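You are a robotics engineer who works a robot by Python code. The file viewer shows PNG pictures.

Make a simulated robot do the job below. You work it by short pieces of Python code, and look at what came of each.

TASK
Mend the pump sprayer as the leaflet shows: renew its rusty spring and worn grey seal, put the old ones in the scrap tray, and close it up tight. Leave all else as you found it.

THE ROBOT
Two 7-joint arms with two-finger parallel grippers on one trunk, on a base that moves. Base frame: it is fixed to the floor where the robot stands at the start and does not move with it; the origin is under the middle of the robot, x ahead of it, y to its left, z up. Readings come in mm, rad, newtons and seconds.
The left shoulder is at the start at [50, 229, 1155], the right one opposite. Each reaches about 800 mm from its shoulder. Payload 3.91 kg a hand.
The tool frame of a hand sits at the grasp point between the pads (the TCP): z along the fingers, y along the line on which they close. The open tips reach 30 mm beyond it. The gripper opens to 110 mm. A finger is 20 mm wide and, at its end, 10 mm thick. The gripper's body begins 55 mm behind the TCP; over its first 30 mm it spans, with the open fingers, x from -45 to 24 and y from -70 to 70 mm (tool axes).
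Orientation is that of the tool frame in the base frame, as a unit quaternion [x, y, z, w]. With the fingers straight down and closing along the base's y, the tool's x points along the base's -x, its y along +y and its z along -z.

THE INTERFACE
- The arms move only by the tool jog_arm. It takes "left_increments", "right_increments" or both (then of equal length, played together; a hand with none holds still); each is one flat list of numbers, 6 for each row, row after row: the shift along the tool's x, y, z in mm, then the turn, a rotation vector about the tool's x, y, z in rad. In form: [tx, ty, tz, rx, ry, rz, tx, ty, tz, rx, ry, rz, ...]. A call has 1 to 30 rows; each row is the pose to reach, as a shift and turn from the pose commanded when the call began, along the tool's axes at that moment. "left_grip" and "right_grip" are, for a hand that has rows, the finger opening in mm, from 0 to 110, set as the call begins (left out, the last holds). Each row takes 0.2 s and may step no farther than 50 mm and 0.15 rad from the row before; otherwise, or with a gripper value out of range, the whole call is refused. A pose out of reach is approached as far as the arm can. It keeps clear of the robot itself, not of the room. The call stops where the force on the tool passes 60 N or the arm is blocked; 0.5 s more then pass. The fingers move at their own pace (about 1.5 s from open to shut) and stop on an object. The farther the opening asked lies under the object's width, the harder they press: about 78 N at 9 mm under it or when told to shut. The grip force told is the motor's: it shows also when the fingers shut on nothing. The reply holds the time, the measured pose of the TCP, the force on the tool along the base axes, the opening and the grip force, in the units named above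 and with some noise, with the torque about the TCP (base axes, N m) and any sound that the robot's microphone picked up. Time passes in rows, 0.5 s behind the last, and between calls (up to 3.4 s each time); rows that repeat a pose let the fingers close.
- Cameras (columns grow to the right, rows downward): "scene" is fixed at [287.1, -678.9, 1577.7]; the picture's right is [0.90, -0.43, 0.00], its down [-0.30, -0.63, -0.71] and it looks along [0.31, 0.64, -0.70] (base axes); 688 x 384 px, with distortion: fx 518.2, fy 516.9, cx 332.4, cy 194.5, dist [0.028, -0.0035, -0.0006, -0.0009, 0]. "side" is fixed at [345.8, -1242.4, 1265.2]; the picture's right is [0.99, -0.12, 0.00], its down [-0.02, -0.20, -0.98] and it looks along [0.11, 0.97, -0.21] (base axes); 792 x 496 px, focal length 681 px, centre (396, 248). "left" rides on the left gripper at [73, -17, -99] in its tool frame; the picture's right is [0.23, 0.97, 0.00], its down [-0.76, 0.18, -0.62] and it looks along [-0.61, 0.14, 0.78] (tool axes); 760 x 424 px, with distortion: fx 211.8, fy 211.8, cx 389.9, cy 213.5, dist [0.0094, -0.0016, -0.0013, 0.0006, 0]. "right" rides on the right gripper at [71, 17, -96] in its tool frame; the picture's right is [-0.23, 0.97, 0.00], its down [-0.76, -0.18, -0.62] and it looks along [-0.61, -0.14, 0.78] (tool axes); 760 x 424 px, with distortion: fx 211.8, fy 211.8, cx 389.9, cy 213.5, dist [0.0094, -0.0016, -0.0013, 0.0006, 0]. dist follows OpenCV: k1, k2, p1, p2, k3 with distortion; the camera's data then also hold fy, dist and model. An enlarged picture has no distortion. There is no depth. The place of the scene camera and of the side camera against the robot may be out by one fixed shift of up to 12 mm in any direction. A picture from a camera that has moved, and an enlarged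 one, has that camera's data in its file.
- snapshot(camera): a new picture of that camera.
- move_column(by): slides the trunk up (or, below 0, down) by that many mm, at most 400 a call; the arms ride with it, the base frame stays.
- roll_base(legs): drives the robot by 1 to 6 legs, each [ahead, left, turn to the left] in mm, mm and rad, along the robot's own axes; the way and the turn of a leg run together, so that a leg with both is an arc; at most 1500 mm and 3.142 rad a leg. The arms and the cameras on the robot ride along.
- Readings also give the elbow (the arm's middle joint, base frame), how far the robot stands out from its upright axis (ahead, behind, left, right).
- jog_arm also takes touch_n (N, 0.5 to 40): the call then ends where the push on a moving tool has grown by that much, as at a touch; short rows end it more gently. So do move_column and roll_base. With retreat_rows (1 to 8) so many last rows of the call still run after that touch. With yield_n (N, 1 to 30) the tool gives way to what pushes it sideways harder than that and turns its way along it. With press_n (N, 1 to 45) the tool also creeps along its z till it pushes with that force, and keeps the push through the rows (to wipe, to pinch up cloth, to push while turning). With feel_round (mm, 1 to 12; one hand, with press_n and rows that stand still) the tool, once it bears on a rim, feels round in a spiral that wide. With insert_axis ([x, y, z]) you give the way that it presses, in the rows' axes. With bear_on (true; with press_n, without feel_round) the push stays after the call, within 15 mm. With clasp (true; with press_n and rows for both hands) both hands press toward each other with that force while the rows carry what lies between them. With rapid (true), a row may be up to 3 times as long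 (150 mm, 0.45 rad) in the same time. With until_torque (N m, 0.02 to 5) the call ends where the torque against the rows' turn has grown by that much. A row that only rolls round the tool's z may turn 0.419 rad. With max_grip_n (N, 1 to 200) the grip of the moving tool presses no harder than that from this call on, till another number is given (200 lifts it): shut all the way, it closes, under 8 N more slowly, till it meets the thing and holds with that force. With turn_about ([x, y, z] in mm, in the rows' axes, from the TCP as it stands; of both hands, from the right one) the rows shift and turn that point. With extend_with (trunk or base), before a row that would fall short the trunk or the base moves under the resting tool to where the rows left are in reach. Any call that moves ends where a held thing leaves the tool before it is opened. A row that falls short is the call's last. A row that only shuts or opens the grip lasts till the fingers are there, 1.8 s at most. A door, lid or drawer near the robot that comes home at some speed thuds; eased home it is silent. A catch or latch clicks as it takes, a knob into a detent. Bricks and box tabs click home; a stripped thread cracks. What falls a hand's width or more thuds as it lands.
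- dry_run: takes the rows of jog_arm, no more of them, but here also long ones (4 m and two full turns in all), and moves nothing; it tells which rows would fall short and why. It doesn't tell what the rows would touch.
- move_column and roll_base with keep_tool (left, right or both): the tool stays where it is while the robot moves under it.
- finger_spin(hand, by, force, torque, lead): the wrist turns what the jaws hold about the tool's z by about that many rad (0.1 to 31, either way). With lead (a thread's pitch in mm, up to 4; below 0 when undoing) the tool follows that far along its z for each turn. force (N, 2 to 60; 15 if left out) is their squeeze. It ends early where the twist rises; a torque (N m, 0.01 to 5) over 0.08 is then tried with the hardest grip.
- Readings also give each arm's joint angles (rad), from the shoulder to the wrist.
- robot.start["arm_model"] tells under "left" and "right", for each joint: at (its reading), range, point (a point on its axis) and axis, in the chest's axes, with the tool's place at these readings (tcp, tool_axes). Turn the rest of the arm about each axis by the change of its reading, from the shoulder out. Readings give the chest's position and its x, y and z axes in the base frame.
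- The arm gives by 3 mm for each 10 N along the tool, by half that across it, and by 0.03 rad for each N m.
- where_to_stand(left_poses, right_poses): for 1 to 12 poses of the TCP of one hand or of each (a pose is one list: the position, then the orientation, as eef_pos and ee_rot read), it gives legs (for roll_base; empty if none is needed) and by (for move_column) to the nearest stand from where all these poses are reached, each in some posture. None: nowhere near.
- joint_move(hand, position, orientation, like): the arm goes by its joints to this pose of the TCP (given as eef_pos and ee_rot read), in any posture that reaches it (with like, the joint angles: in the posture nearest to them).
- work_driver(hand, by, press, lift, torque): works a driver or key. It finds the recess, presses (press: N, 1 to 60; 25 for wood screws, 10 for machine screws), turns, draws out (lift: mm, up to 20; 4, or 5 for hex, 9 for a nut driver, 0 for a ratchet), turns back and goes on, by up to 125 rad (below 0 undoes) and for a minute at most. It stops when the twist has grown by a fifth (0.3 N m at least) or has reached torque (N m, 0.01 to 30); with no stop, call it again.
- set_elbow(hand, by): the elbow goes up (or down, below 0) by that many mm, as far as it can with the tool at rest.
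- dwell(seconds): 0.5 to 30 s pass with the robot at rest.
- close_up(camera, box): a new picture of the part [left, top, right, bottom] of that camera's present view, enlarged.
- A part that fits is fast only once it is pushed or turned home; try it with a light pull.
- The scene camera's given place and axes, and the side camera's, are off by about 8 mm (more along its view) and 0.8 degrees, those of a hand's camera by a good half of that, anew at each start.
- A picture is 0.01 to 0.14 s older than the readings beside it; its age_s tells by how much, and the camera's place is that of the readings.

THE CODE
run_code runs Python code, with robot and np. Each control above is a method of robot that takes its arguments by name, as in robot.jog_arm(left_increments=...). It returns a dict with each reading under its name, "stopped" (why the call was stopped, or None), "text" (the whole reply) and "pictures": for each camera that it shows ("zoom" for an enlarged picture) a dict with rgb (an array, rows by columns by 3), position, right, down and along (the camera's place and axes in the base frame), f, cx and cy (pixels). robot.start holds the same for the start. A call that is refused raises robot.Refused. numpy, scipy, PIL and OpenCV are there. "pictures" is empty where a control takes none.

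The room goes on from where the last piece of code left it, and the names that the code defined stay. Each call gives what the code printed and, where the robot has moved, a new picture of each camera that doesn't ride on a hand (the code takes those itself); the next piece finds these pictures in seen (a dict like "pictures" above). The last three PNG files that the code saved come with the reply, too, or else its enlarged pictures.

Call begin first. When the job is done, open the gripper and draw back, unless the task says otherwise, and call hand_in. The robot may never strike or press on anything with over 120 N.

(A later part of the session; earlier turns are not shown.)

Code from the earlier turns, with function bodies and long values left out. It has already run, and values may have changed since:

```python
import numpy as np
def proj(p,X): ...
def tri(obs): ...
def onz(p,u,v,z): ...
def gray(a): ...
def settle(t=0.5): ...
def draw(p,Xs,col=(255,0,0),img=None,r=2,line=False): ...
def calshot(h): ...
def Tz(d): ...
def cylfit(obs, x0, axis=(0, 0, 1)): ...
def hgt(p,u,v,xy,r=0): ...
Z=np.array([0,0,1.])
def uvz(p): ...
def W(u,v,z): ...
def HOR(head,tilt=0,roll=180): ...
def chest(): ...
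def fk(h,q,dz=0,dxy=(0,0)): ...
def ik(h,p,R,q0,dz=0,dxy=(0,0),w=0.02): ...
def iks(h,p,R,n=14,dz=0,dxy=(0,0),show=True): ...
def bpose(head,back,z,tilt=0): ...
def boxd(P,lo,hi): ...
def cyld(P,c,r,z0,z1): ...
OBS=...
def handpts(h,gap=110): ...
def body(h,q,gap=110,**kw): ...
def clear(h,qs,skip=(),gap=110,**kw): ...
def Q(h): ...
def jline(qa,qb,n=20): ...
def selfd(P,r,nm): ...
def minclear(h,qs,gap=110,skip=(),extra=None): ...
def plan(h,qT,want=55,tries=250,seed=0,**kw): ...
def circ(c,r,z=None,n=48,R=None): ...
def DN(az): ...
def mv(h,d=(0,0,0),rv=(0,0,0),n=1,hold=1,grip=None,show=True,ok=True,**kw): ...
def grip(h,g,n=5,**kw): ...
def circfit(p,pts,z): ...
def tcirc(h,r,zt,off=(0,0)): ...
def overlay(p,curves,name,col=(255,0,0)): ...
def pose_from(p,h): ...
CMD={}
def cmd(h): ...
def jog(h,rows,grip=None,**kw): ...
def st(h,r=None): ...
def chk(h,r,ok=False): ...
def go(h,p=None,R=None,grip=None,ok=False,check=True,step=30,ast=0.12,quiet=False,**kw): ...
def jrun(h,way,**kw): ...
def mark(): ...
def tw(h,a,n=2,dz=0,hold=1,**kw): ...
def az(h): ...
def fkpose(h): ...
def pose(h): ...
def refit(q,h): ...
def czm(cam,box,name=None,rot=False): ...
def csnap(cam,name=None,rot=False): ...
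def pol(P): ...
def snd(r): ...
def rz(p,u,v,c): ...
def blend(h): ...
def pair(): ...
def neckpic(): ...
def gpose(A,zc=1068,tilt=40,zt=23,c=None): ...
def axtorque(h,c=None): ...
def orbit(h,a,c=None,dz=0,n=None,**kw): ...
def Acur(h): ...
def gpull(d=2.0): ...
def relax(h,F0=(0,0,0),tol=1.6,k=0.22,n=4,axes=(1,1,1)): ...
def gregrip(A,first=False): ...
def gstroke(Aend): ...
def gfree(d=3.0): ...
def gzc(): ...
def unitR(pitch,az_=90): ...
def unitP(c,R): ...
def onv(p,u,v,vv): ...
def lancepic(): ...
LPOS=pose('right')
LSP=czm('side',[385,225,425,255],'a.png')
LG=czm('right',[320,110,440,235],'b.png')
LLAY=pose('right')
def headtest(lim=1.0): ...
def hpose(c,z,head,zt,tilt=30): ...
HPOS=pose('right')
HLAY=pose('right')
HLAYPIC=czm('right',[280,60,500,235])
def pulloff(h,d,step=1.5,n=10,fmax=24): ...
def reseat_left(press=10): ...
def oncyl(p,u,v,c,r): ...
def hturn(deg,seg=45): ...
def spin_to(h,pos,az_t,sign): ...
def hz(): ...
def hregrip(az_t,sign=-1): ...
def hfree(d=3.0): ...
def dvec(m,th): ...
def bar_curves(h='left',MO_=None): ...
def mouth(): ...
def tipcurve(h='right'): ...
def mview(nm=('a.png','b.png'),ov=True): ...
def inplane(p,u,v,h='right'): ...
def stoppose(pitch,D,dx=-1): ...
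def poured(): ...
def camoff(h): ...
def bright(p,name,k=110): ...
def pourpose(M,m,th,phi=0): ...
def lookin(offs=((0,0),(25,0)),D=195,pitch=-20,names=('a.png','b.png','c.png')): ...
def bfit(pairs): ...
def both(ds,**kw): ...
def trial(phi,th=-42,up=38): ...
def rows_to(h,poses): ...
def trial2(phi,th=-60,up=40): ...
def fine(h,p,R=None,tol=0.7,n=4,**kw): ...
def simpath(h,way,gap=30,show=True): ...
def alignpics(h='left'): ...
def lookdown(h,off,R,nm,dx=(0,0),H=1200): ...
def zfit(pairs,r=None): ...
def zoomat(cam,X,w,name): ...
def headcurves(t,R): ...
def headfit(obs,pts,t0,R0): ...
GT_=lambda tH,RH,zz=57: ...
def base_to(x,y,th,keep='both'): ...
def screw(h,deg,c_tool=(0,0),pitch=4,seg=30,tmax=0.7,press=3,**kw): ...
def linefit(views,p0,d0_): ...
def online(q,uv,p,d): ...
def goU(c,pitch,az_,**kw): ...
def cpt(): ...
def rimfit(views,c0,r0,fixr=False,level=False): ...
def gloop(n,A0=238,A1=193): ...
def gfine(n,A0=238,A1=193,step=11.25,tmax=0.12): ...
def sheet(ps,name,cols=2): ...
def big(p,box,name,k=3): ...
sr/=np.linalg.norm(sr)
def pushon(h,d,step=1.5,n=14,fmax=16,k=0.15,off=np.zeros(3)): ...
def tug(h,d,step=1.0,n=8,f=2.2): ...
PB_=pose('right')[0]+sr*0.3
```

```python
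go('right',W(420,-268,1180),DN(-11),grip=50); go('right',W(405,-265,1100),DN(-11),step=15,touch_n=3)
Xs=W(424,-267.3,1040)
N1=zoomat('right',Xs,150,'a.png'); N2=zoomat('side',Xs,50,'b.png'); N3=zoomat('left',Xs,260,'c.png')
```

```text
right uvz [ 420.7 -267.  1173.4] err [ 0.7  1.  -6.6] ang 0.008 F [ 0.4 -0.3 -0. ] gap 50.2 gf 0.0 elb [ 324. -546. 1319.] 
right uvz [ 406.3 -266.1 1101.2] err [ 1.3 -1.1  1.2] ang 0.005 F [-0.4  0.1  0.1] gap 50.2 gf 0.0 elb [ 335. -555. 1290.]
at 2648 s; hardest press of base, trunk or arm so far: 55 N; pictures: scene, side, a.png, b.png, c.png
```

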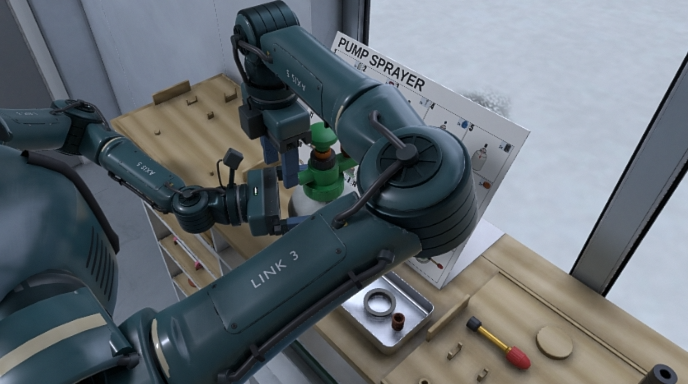

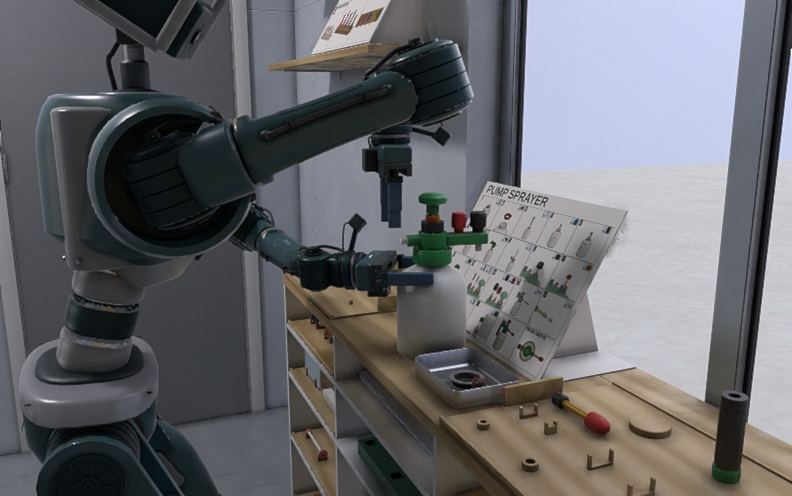

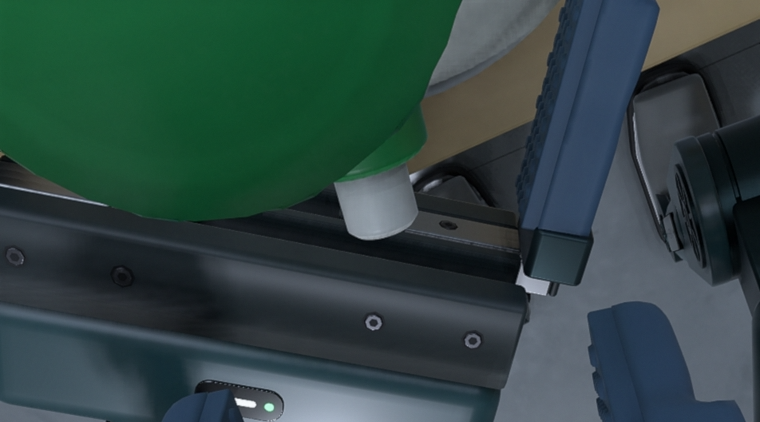

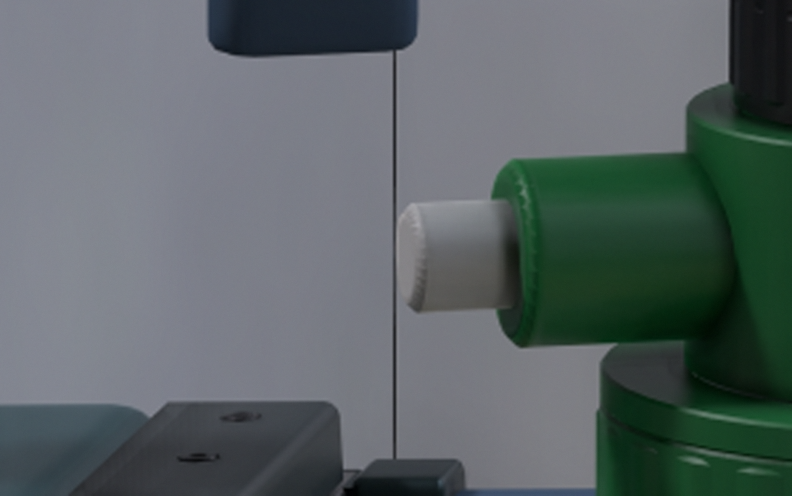

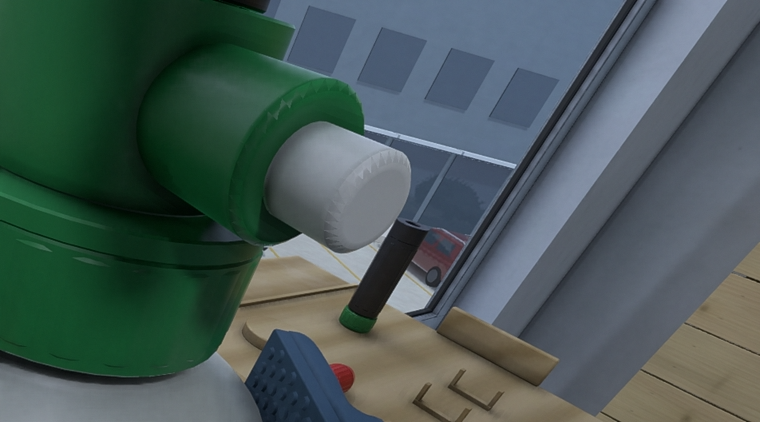

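```python
print([ (uvz(x[0]),x[1]) for x in (tri([(N1,382,225),(N2,408,257)]),tri([(N3,376,204),(N2,408,257)]),tri([(N1,382,225),(N2,408,257),(N3,376,204)]))])
print('old', uvz(tri([(LG,1124-760,552-422),(LSP,(1066-760)*792/760,(742-475)*792/760)])[0]), uvz(LPOS[0]))
XS=tri([(N1,382,225),(N2,408,257)])[0]
way=[(W(405,-270,1180),DN(-11)),(W(470,-480,1150),DN(45)),(W(547,-566,1030),DN(90)),(W(547,-580,930),DN(90))]
simpath('right',way+[(LLAY[0],DN(90))])
for p,R in way: go('right',p,R,grip=42)
pc=zoomat('right',W(546,-590,858),260,'a.png'); ps=zoomat('side',W(546,-610,858),110,'b.png')
```

```text
[(array([ 423.3, -266.8, 1041. ]), [0.8, 0.8]), (array([ 424.6, -265.9, 1040.5]), [0.2, 0.2]), (array([ 423.9, -266.2, 1040.8]), [1.3, 0.6, 0.9])]
old [ 419.6 -272.7 1041. ] [ 413.3 -274.4 1059.4]
[ 2.05  0.29 -1.57  1.59 -1.1   1.69  1.53] 0.0 elb [ 319. -555. 1325.] {}
[ 1.91  0.79 -1.55  1.63 -1.31  1.82  0.1 ] 0.0 elb [ 271. -692. 1262.] {}
[ 1.68  0.82 -1.63  1.33 -1.51  1.61 -1.05] 0.0 elb [ 277. -698. 1207.] {'leaflet': (76, 'hand')}
[ 1.51  0.83 -1.68  1.3  -1.57  1.41 -1.09] 0.0 elb [ 276. -700. 1168.] {'leaflet': (42, 'hand'), 'head': (38, 'hand'), 'parts': (0, 'hand'), 'bench': (51, 'hand'), 'tray': (64, 'hand')}
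[ 1.41  0.77 -1.71  1.26 -1.6   1.31 -1.07] 0.0 elb [ 284. -688. 1145.] {'bench': (-3, 'hand'), 'leaflet': (28, 'hand'), 'tray': (43, 'hand'), 'head': (22, 'hand'), 'parts': (-32, 'hand')}
right uvz [ 405.5 -270.1 1179.9] err [ 0.5 -0.1 -0.1] ang 0.004 F [-0.1  0.3 -0.1] gap 41.6 gf 0.0 elb [ 322. -555. 1323.] 
right uvz [ 470.5 -479.1 1151.2] err [0.5 0.9 1.2] ang 0.009 F [-0.1 -0.1 -0.2] gap 41.6 gf 0.1 elb [ 274. -687. 1261.] 
right uvz [ 545.3 -566.3 1028.3] err [-1.7 -0.3 -1.7] ang 0.003 F [-0.2 -0.2 -0.5] gap 41.6 gf 0.1 elb [ 276. -700. 1204.] 
right uvz [ 544.5 -576.9  929.3] err [-2.5  3.1 -0.7] ang 0.003 F [-0.  -0.1 -0.1] gap 41.6 gf 0.1 elb [ 278. -699. 1162.]
at 2657 s; hardest press of base, trunk or arm so far: 55 N; pictures: scene, side, a.png, b.png
```

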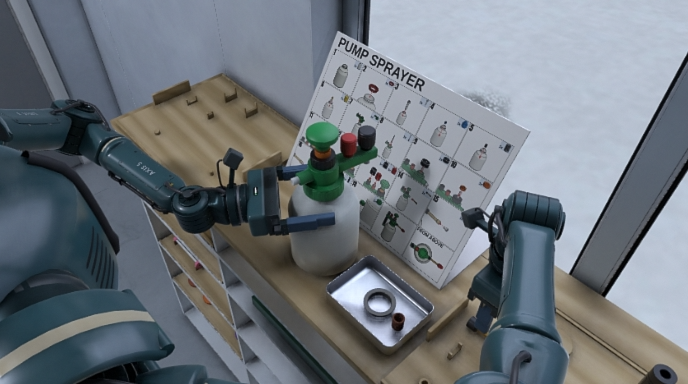

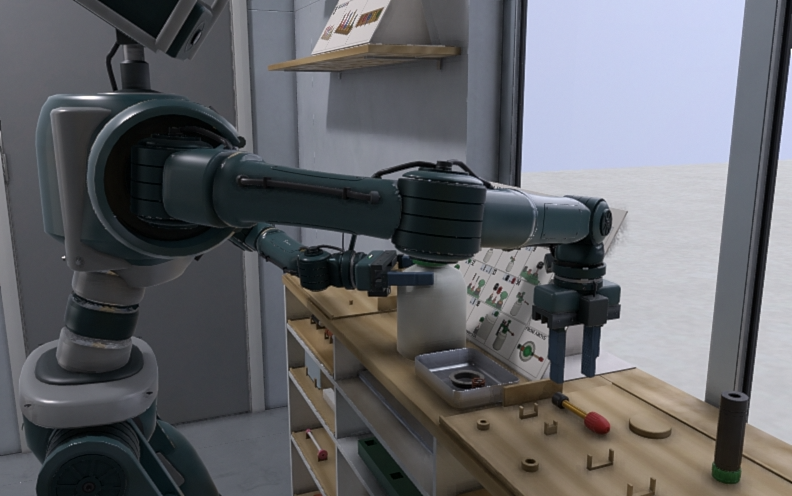

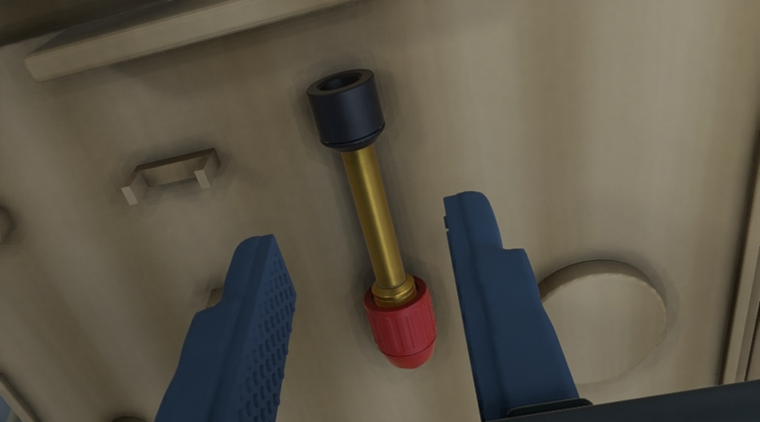

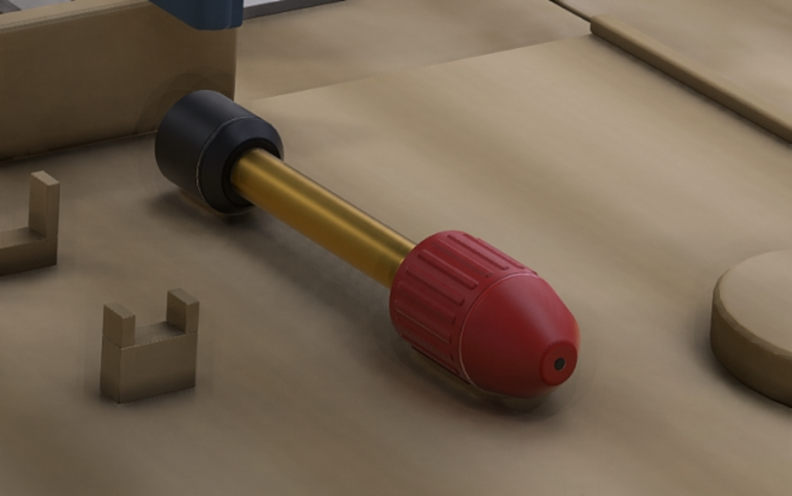

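```python
print(uvz(tri([(pc,358,148),(ps,250,172)])[0]),tri([(pc,358,148),(ps,250,172)])[1])
for z in (855,857,859):
    print(z,'mouth',uvz(onz(pc,341,82,z)),'tube',uvz(onz(pc,359,152,z)),uvz(onz(pc,390,280,z)),'side tube',uvz(onz(ps,255,174,z)),uvz(onz(ps,395,262,z)),'tip',uvz(onz(ps,559,363,z)))
```

```text
[ 543.8 -568.5  856.1] [0.1, 0.1]
855 mouth [ 543.5 -548.8  855. ] tube [ 543.5 -570.2  855. ] [ 543.  -618.3  855. ] side tube [ 545.7 -567.7  855. ] [ 546.5 -609.4  855. ] tip [ 547.8 -653.5  855. ]
857 mouth [ 543.7 -548.2  857. ] tube [ 543.8 -569.3  857. ] [ 543.3 -617.   857. ] side tube [ 543.  -571.3  857. ] [ 543.7 -612.7  857. ] tip [ 545.1 -656.7  857. ]
859 mouth [ 543.9 -547.6  859. ] tube [ 544.  -568.5  859. ] [ 543.6 -615.7  859. ] side tube [ 540.3 -574.8  859. ] [ 541.  -616.1  859. ] tip [ 542.3 -659.8  859. ]
at 2657 s; hardest press of base, trunk or arm so far: 55 N; pictures: none, as the robot has not moved
```

```python
PLg=W(543.6,-562.5,877.3)
go('right',PLg+Z*20,DN(90),grip=36,step=15); go('right',PLg+Z*4,DN(90),step=5,touch_n=3); fine('right',PLg,tol=0.6,touch_n=4); st('right')
grip('right',10,n=6); st('right',settle())
LG0=pose('right'); pc=zoomat('right',W(544,-575,857),200,'a.png')
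CMD.pop('right',None); mv('right',Z*40,n=4); settle(); st('right')
pc2=zoomat('right',W(544,-575,897),200,'b.png'); ps=zoomat('side',W(546,-600,898),110,'c.png')
```

```text
right uvz [ 545.5 -565.8  896.6] err [ 1.9 -3.3 -0.7] ang 0.002 F [ 0.2 -0.1 -0.2] gap 35.3 gf 0.1 elb [ 284. -692. 1153.] 
right uvz [ 543.6 -563.5  882.3] err [ 0. -1.  1.] ang 0.002 F [0.  0.  0.1] gap 35.3 gf 0.2 elb [ 284. -691. 1144.] 
right fine [ 543.3 -561.9  876.7] err [-0.3  0.6 -0.6]
right uvz [ 543.3 -561.9  876.7] F [-0.1 -0.1  0.2] T [ 0.02  0.03 -0.01] gap 35.3 gf 0.1 
right uvz [ 542.8 -562.   876.3] F [0.2 0.1 0.4] T [-0.01  0.01  0.01] gap 18.6 gf 73.0 
right uvz [ 542.8 -562.   876.3] F [-0.1 -0.4  0.1] T [-0.03  0.01 -0.03] gap 18.6 gf 73.2 
right uvz [ 542.7 -560.7  916.4] F [-0.3  0.4 -1.1] T [-0.01 -0.01  0.  ] gap 18.6 gf 73.0 
right uvz [ 542.3 -560.6  916.7] F [ 0.1 -0.  -0.4] T [ 0.01 -0.   -0.04] gap 18.6 gf 73.2
at 2665 s; hardest press of base, trunk or arm so far: 55 N; pictures: scene, side, a.png, b.png, c.png
```

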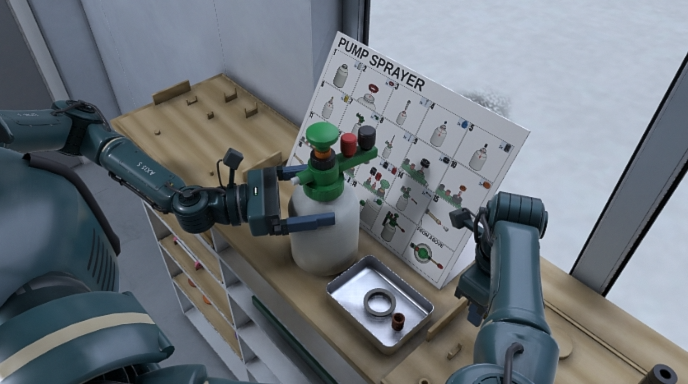

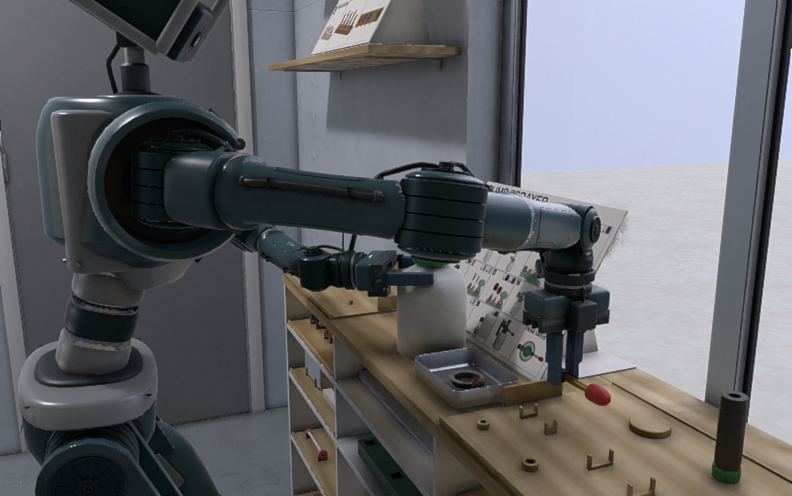

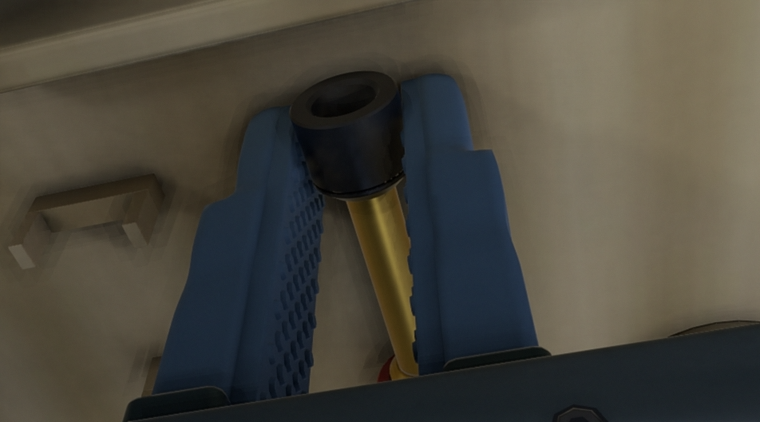

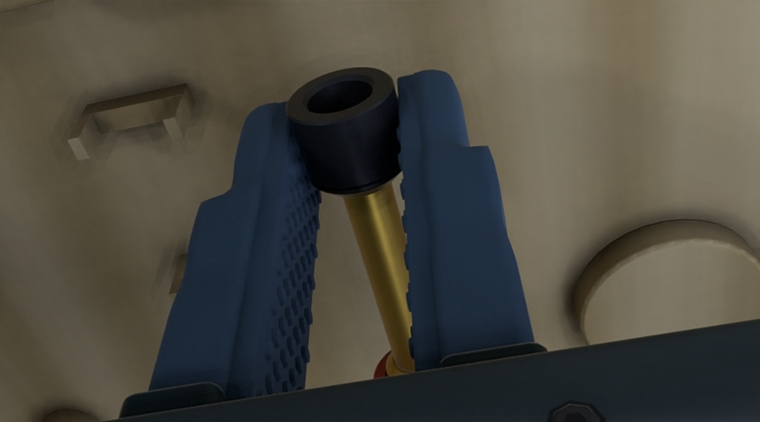

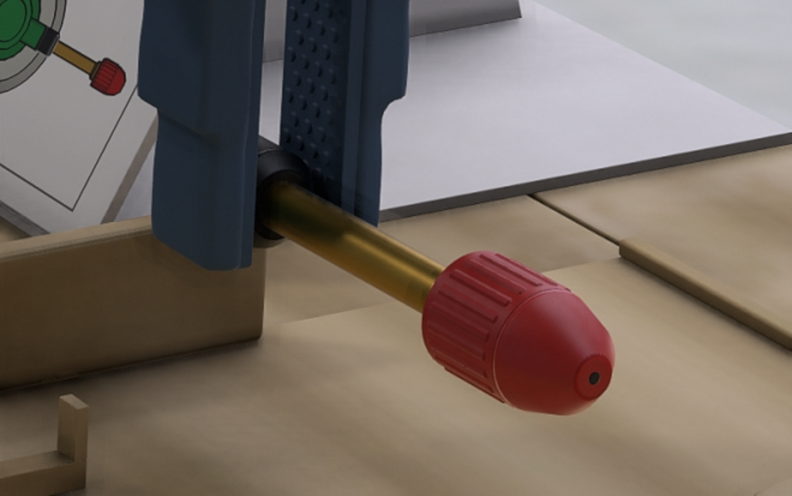

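```python
t,R=pose('right'); dL=dvec(-10.7,0); print(uvz(dL))
Xm=onz(pc2,340,96,t[2]-20); print('mouth in tool',R.inv().apply(Xm-t))
go('right',W(543,-562,1030),DN(90)); go('right',W(470,-480,1150),DN(45))
PLh=XS-dL*(13.5+12); PLh[2]=1150
go('right',PLh,DN(-10.7)); PLh[2]=1085; go('right',PLh,DN(-10.7),step=15); PLh[2]=1061.2; go('right',PLh,DN(-10.7),step=6,touch_n=3); fine('right',PLh,tol=0.6)
Xs=W(400,-262,1040)
N2=zoomat('side',W(375,-258,1040),110,'a.png'); N3=zoomat('left',W(415,-265,1040),330,'b.png'); N1=zoomat('right',W(415,-265,1040),130,'c.png')
```

```text
[ 1.  -0.2  0. ]
mouth in tool [12.24383645 -0.02525234 20.0271814 ]
right uvz [ 544.6 -563.4 1030.1] err [ 1.6 -1.4  0.1] ang 0.008 F [-0.  -0.3  0.2] gap 18.6 gf 72.7 elb [ 276. -701. 1204.] 
right uvz [ 468.3 -480.  1150.5] err [-1.7  0.   0.5] ang 0.003 F [ 0.4  0.1 -0.3] gap 18.6 gf 72.9 elb [ 273. -690. 1258.] 
right uvz [ 396.2 -259.6 1149.1] err [-2.   2.5 -0.9] ang 0.004 F [-0.1  0.3 -0.1] gap 18.6 gf 73.4 elb [ 328. -548. 1310.] 
right uvz [ 400.5 -263.1 1087.2] err [ 2.3 -1.1  2.2] ang 0.005 F [-0.1 -0.1 -0.4] gap 18.6 gf 72.6 elb [ 339. -556. 1282.] 
right uvz [ 398.1 -262.2 1059.1] err [-0.2 -0.1 -2.1] ang 0.009 F [ 0.3  0.1 -0.3] gap 18.6 gf 73.0 elb [ 339. -557. 1272.] 
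right fine [ 397.4 -262.8 1060.6] err [-0.9 -0.8 -0.6]
at 2680 s; hardest press of base, trunk or arm so far: 55 N; pictures: scene, side, a.png, b.png, c.png
```

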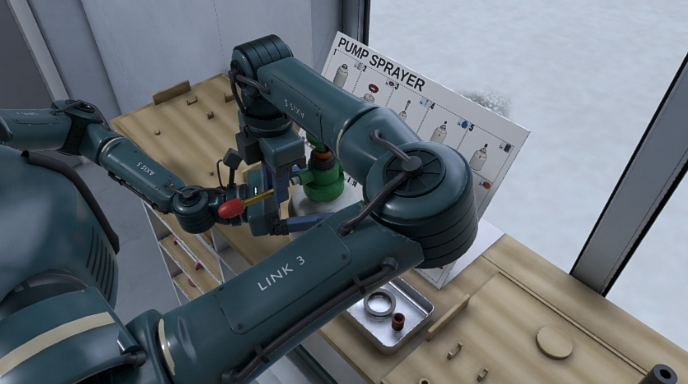

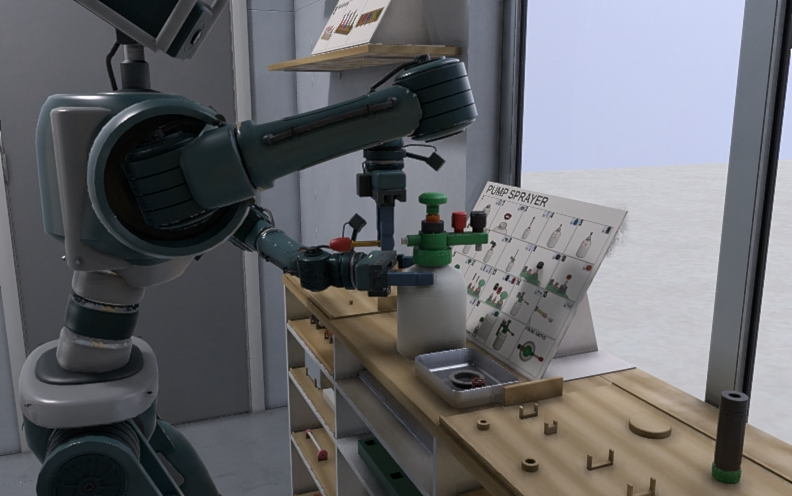

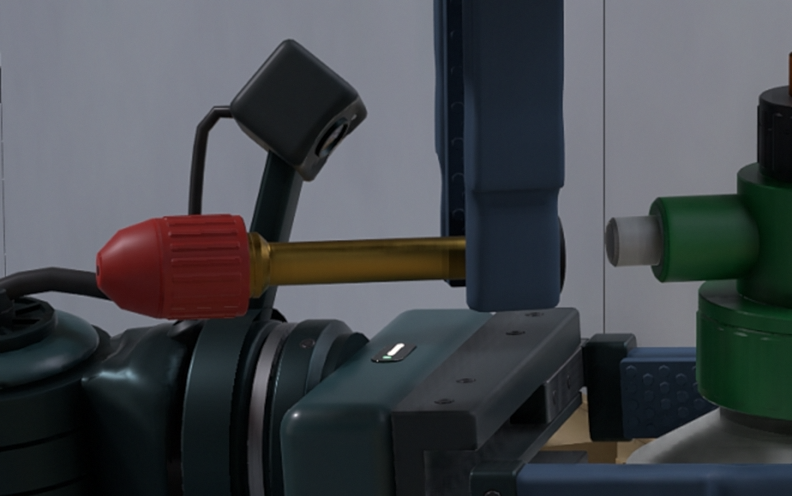

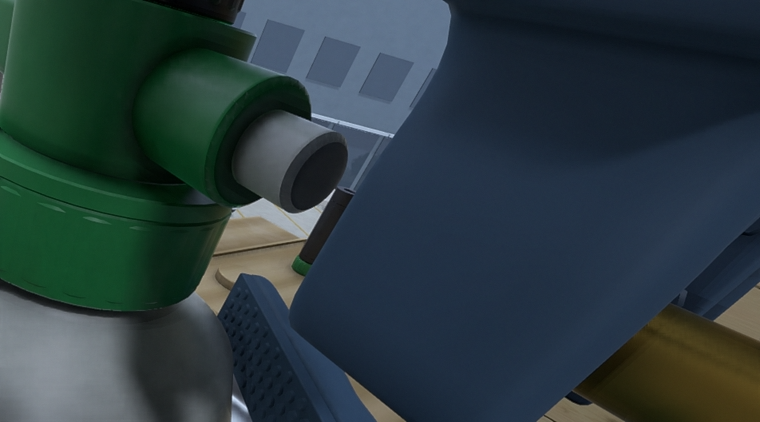

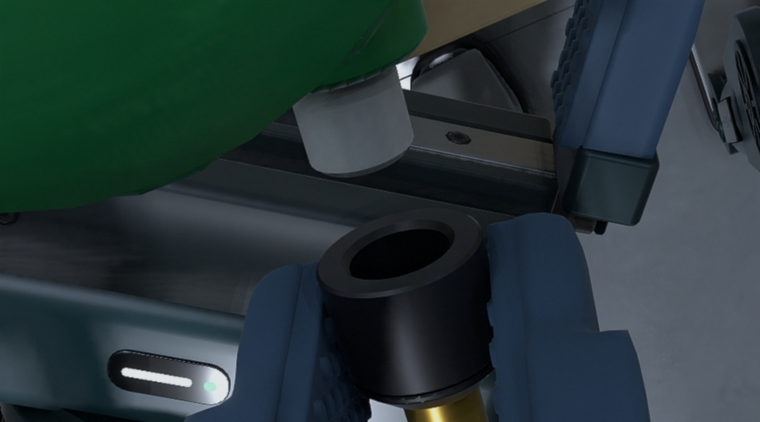

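```python
nL=np.cross(Z,dL)
A_=onz(N1,362,156,1041); B_=onz(N1,402,255,1038.6); C_=onz(N1,449,412,1038.6); D_=onz(N1,346,85,1041)
print('tip',uvz(A_),'mouth',uvz(B_),'along',(A_-B_)@dL,'lat',(A_-B_)@nL,'tube lat',(A_-C_)@nL,(A_-C_)@dL,'root lat',(A_-D_)@nL)
PLh=pose('right')[0]+Z*2.4+nL*((A_-B_)@nL)+dL*((A_-B_)@dL-3)
CMD.pop('right',None); mv('right',PLh-pose('right')[0],n=4,touch_n=2.5); settle(); fine('right',PLh,tol=0.6); st('right')
N2=zoomat('side',W(405,-262,1040),70,'a.png'); N1=zoomat('right',W(420,-265,1040),110,'c.png')
```

```text
tip [ 422.2 -266.1 1041. ] mouth [ 408.3 -264.5 1038.6] along 13.97013426484967 lat 1.0175208214447298 tube lat 1.499458223283751 37.3335187872323 root lat 0.30696218794286495
right uvz [ 408.3 -264.5 1062.7] F [ 0.2  0.  -0.5] T [-0.02 -0.   -0.02] gap 18.6 gf 72.7 
right fine [ 408.2 -264.3 1062.7] err [-0.1 -0.5 -0.3]
right uvz [ 408.2 -264.3 1062.7] F [ 0.5  0.1 -0.4] T [ 0.02  0.01 -0.03] gap 18.6 gf 72.8
at 2682 s; hardest press of base, trunk or arm so far: 55 N; pictures: scene, side, a.png, c.png
```

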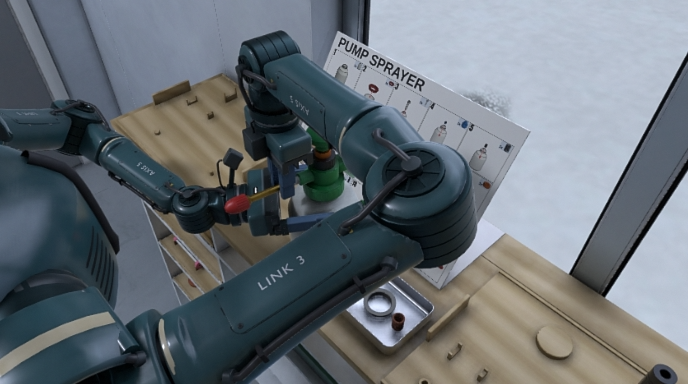

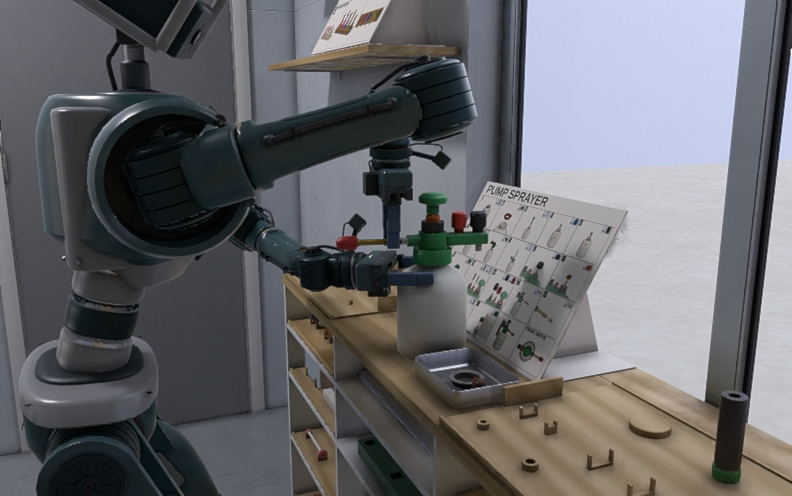

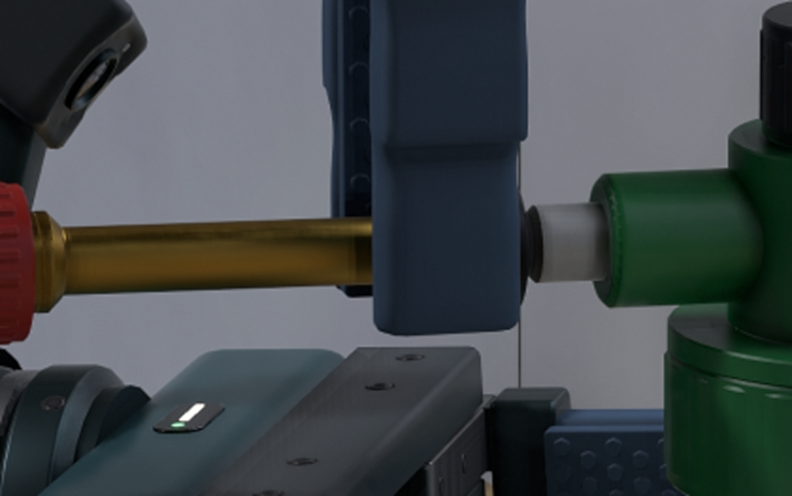

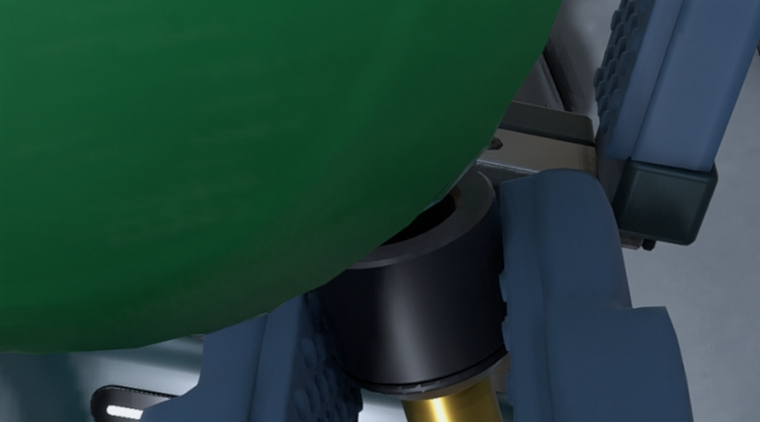

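```python
CMD.pop('right',None)
res=pushon('right',dL,n=14,fmax=12,off=nL*0.4+Z*0.3); print(res); st('left')
N2=zoomat('side',W(410,-262,1040),90,'a.png')
```

```text
right uvz [ 410.  -264.3 1062.3] F [-0.3  0.1 -0.7] T [-0.01 -0.02  0.01] gap 18.6 gf 73.2 
right uvz [ 410.6 -263.2 1062.3] F [-1.4 -0.7 -0.6] T [ 0.02  0.   -0.03] gap 18.6 gf 72.2 
right uvz [ 413.2 -265.3 1063.9] F [-0.7 -0.8 -1.5] T [-0.05  0.    0.  ] gap 18.6 gf 72.7 
right uvz [ 413.6 -265.8 1063. ] F [-0.3  1.   0.1] T [ 0.02 -0.01  0.01] gap 18.6 gf 72.7 
right uvz [ 415.  -266.1 1062.9] F [-0.2 -0.1 -0.3] T [-0.   -0.04  0.03] gap 18.6 gf 72.9 
right uvz [ 416.3 -266.2 1062.9] F [-0.   0.3 -0.6] T [ 0.   -0.03  0.02] gap 18.6 gf 72.9 
right uvz [ 418.5 -265.6 1063.1] F [-0.  -0.5 -0.7] T [ 0.02 -0.02  0.02] gap 18.6 gf 72.8 
  >> heard snap
right uvz [ 420.5 -266.8 1062.9] F [ 0.2 -0.7 -1.7] T [-0.02 -0.04 -0.14] gap 18.6 gf 73.0 
click
left uvz [ 462.1 -267.5  988.5] F [-0.   0.5  9.8] T [-0.08 -0.11  0.02] gap 101.6 gf 74.8
at 2690 s; hardest press of base, trunk or arm so far: 55 N; pictures: scene, side, a.png
```

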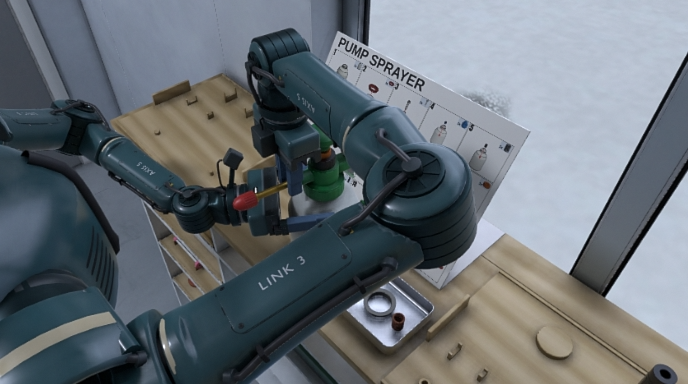

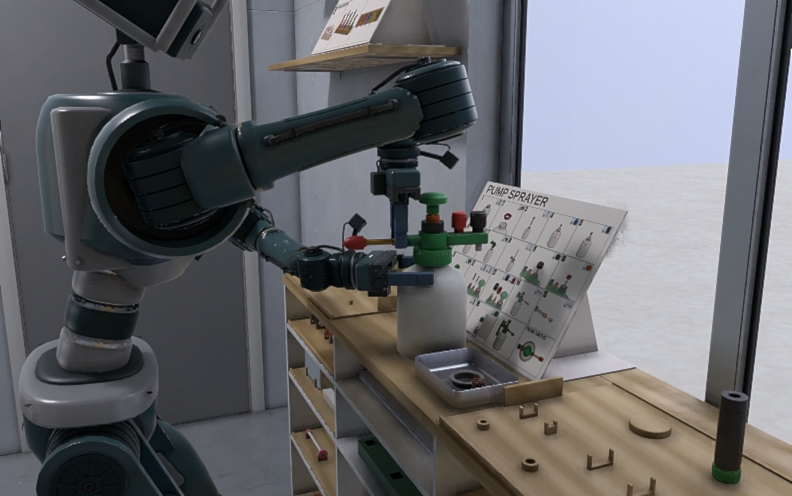

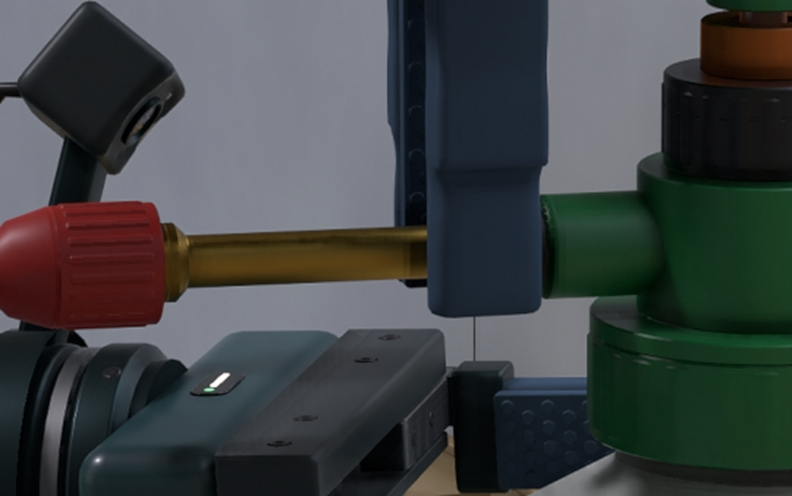

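```python
print(pushon('right',dL,step=1.0,n=5,fmax=6)); 
jog('right',[[-1.0,0,0,0,0,0]]*2); settle(); st('right')
grip('right',36,n=4); CMD.pop('right',None)
mv('right',Z*50-dL*8,n=5,touch_n=4); mv('right',Z*70,n=3); settle()
N2=zoomat('side',W(430,-268,1040),170,'a.png'); N3=zoomat('left',W(425,-265,1040),400,'b.png'); st('left')
```

```text
right uvz [ 420.7 -266.8 1063. ] F [-2.4 -0.5 -0.9] T [-0.07  0.01 -0.11] gap 18.6 gf 72.8 
right uvz [ 421.3 -266.7 1063.6] F [-4.8 -0.9 -0.4] T [-0.03  0.05 -0.11] gap 18.6 gf 72.6 
right uvz [ 421.4 -267.1 1063.7] F [-5.9  1.5  0.8] T [-0.07  0.02 -0.09] gap 18.6 gf 72.6 
force
right uvz [ 421.1 -267.1 1063.5] F [-4.9  0.   0.4] T [-0.08 -0.03 -0.06] gap 18.6 gf 73.0 
right uvz [ 420.4 -266.2 1062.1] F [-0.2 -0.1 -0.4] T [ 0.03 -0.01  0.03] gap 36.5 gf 0.1 
right uvz [ 413.6 -265.1 1113. ] F [-0.4 -0.3 -0.2] T [-0.02  0.04 -0.01] gap 36.5 gf 0.1 
right uvz [ 413.8 -267.5 1182.9] F [0.6 1.2 0.1] T [0.01 0.02 0.02] gap 36.5 gf 0.1 
left uvz [ 462.1 -265.8  988.9] F [-0.5  0.3 10.2] T [-0.04 -0.1   0.06] gap 101.6 gf 74.1
at 2701 s; hardest press of base, trunk or arm so far: 55 N; pictures: scene, side, a.png, b.png
```

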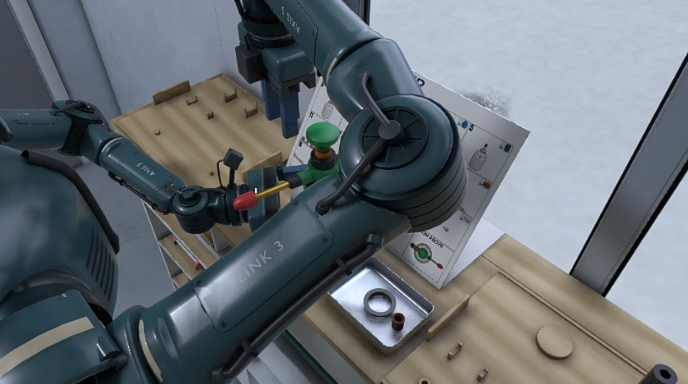

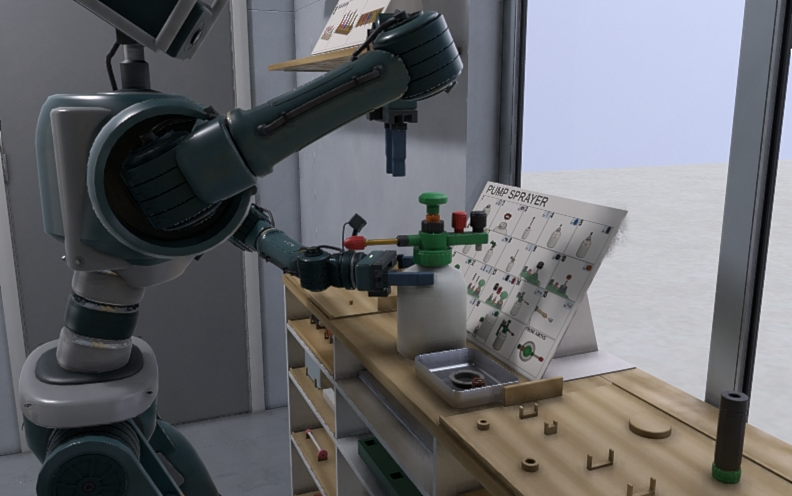

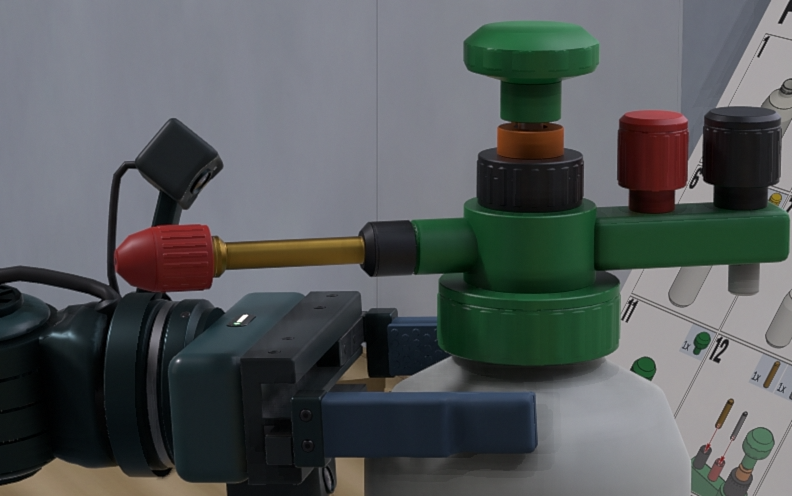

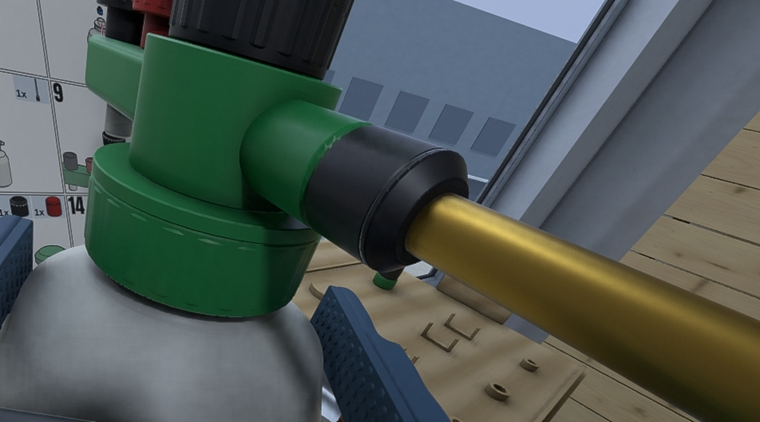

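```python
print({k:(v if not callable(v) else 'fn') for k,v in OBS.items()})
print(uvz(HLAY[0]),np.round((HOR(10,30).inv()*HLAY[1]).as_rotvec(degrees=True),1),uvz(HPOS[0]),np.round((HOR(85,30).inv()*HPOS[1]).as_rotvec(degrees=True),1))
zh=HOR(10,30).apply([0,0,1])
way=[(W(440,-480,1170),HOR(5,70)),(W(500,-760,1060),HOR(10,40)),(HLAY[0]-zh*60,HOR(10,30))]
simpath('right',way+[(HLAY[0],HOR(10,30)),(HLAY[0]+Z*60,HOR(10,30)),(W(520,-560,1010),HOR(50,30)),(W(535,-380,1003),HOR(76,30)),(W(552,-309,1003),HOR(76,30)),(W(552,-309,1018),HOR(76,30))])
```

```text
{'bench': 'fn', 'shelf': 'fn', 'wall': 'fn', 'window': 'fn', 'leaflet': 'fn', 'tray': 'fn', 'bottle': 'fn', 'head': 'fn', 'parts': 'fn', 'handle': 'fn', 'neck': 'fn'}
[ 589.7 -786.8  934.2] [-0.1  0.   0.1] [ 554.5 -295.3 1018.4] [-0.2  0.  -0.1]
[ 2.03  0.98 -1.56  2.   -1.45  1.61  0.95] 0.0 elb [ 222. -732. 1269.] {}
[ 1.78  1.63 -1.78  1.72 -1.5   0.71 -0.1 ] 0.0 elb [  56. -797. 1180.] {}
[ 1.38  1.48 -1.77  1.44 -0.64  0.24 -0.99] 0.0 elb [  99. -793. 1171.] {'handle': (27, 'hand'), 'parts': (45, 'hand'), 'head': (65, 'hand')}
[ 1.24  1.28 -1.65  1.22 -0.5   0.24 -1.13] 0.0 elb [ 154. -778. 1147.] {'head': (21, 'hand'), 'parts': (29, 'hand'), 'handle': (-6, 'hand'), 'bench': (66, 'hand')}
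[ 1.55  1.34 -1.86  1.31 -0.81  0.3  -0.77] 0.0 elb [ 142. -784. 1176.] {'head': (37, 'hand'), 'parts': (58, 'hand'), 'handle': (-4, 'hand')}
[ 1.53  1.35 -1.77  1.75 -0.72  0.51 -1.08] 0.0 elb [ 139. -784. 1176.] {'head': (42, 'hand'), 'handle': (27, 'hand')}
[ 1.48  0.9  -1.71  1.59 -0.66  0.65 -1.2 ] 0.0 elb [ 260. -716. 1162.] {'bottle': (22, 'hand'), 'leaflet': (73, 'hand'), 'neck': (52, 'hand')}
[ 1.51  0.71 -1.75  1.52 -0.7   0.55 -1.1 ] 0.0 elb [ 300. -671. 1165.] {'leaflet': (58, 'hand'), 'bottle': (-7, 'hand'), 'neck': (21, 'hand')}
[ 1.54  0.71 -1.76  1.53 -0.7   0.56 -1.07] 0.0 elb [ 300. -672. 1174.] {'leaflet': (63, 'hand'), 'bottle': (6, 'hand'), 'neck': (21, 'hand')}
at 2701 s; hardest press of base, trunk or arm so far: 55 N; pictures: none, as the robot has not moved
```

```python
for p,R in way: go('right',p,R,grip=48)
go('right',HLAY[0]-zh*25,HOR(10,30),step=10,touch_n=3)
pc=zoomat('right',W(606,-785,935),260,'a.png'); ps=zoomat('side',W(606,-785,905),150,'b.png')
```

```text
right uvz [ 443.3 -481.6 1171.2] err [ 3.3 -1.6  1.2] ang 0.004 F [0.1 0.3 0.2] gap 48.3 gf 0.2 elb [ 225. -729. 1268.] 
right uvz [ 498.2 -759.  1057.3] err [-1.8  1.  -2.7] ang 0.004 F [ 0.1 -0.3  0. ] gap 48.3 gf 0.0 elb [  55. -801. 1182.] 
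right uvz [ 541.4 -795.6  966.9] err [2.9 0.2 2.7] ang 0.006 F [ 0.2  0.3 -0.2] gap 48.3 gf 0.1 elb [ 101. -794. 1171.] 
right uvz [ 566.5 -790.8  948.8] err [-1.9 -0.2  2.1] ang 0.007 F [ 0.  -0.2 -0. ] gap 48.3 gf 0.0 elb [ 128. -787. 1156.]
at 2712 s; hardest press of base, trunk or arm so far: 55 N; pictures: scene, side, a.png, b.png
```

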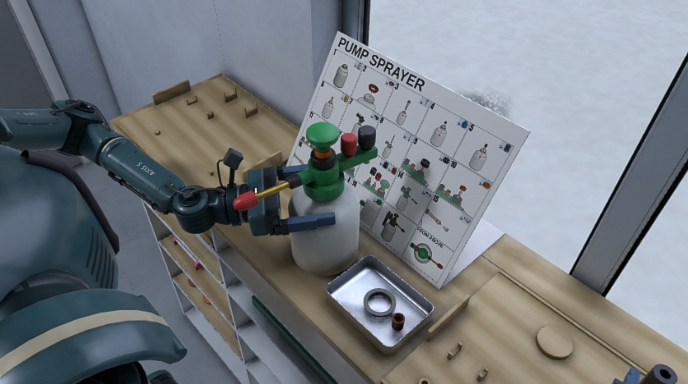

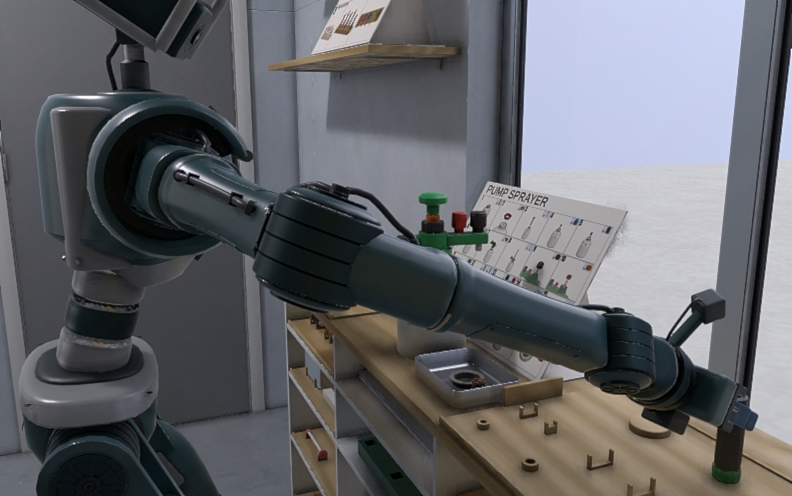

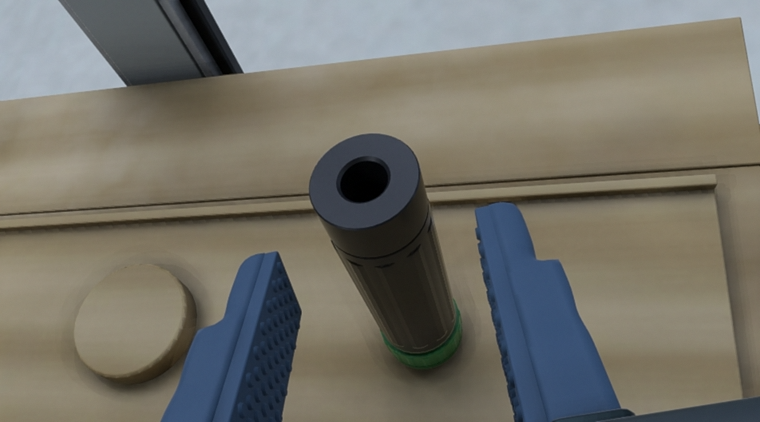

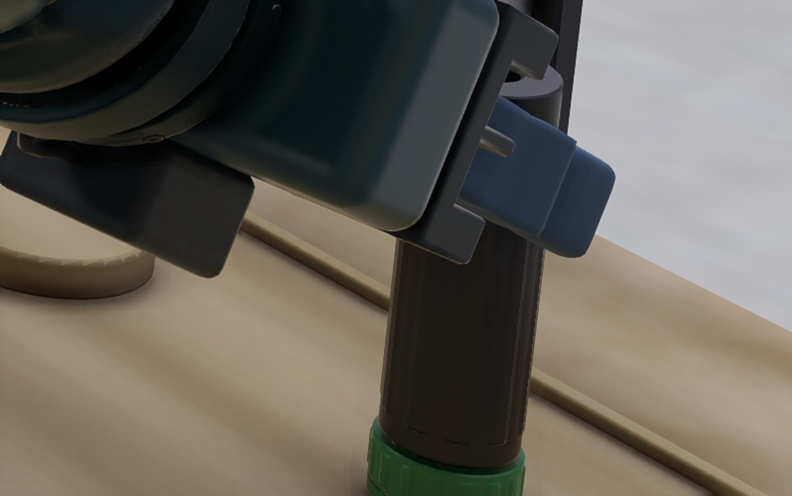

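```python
print('top now',uvz(onz(pc,364,180,947)),'then',uvz(onz(HLAYPIC,1120-760,750-475,947)))
go('right',HLAY[0],HOR(10,30),step=6,touch_n=2.5); fine('right',HLAY[0],tol=0.7)
pc=zoomat('right',W(606,-785,940),200,'b.png')
t,R=pose('right'); Xt=onz(pc,*np.ravel(proj(pc,W(606,-785,947))),947)
print(np.ravel(proj(pc,W(606,-785,947))))
```

```text
top now [ 607.1 -783.3  947. ] then [ 606.1 -784.3  947. ]
right uvz [ 589.2 -787.8  931.8] err [-0.5 -0.9 -2.3] ang 0.002 F [ 0.4 -0.3 -0.1] gap 48.3 gf 0.0 elb [ 155. -777. 1145.] 
right fine [ 589.2 -787.4  934.1] err [-0.6 -0.6 -0. ]
[371.88155578 188.92004802]
at 2718 s; hardest press of base, trunk or arm so far: 55 N; pictures: scene, side, b.png
```

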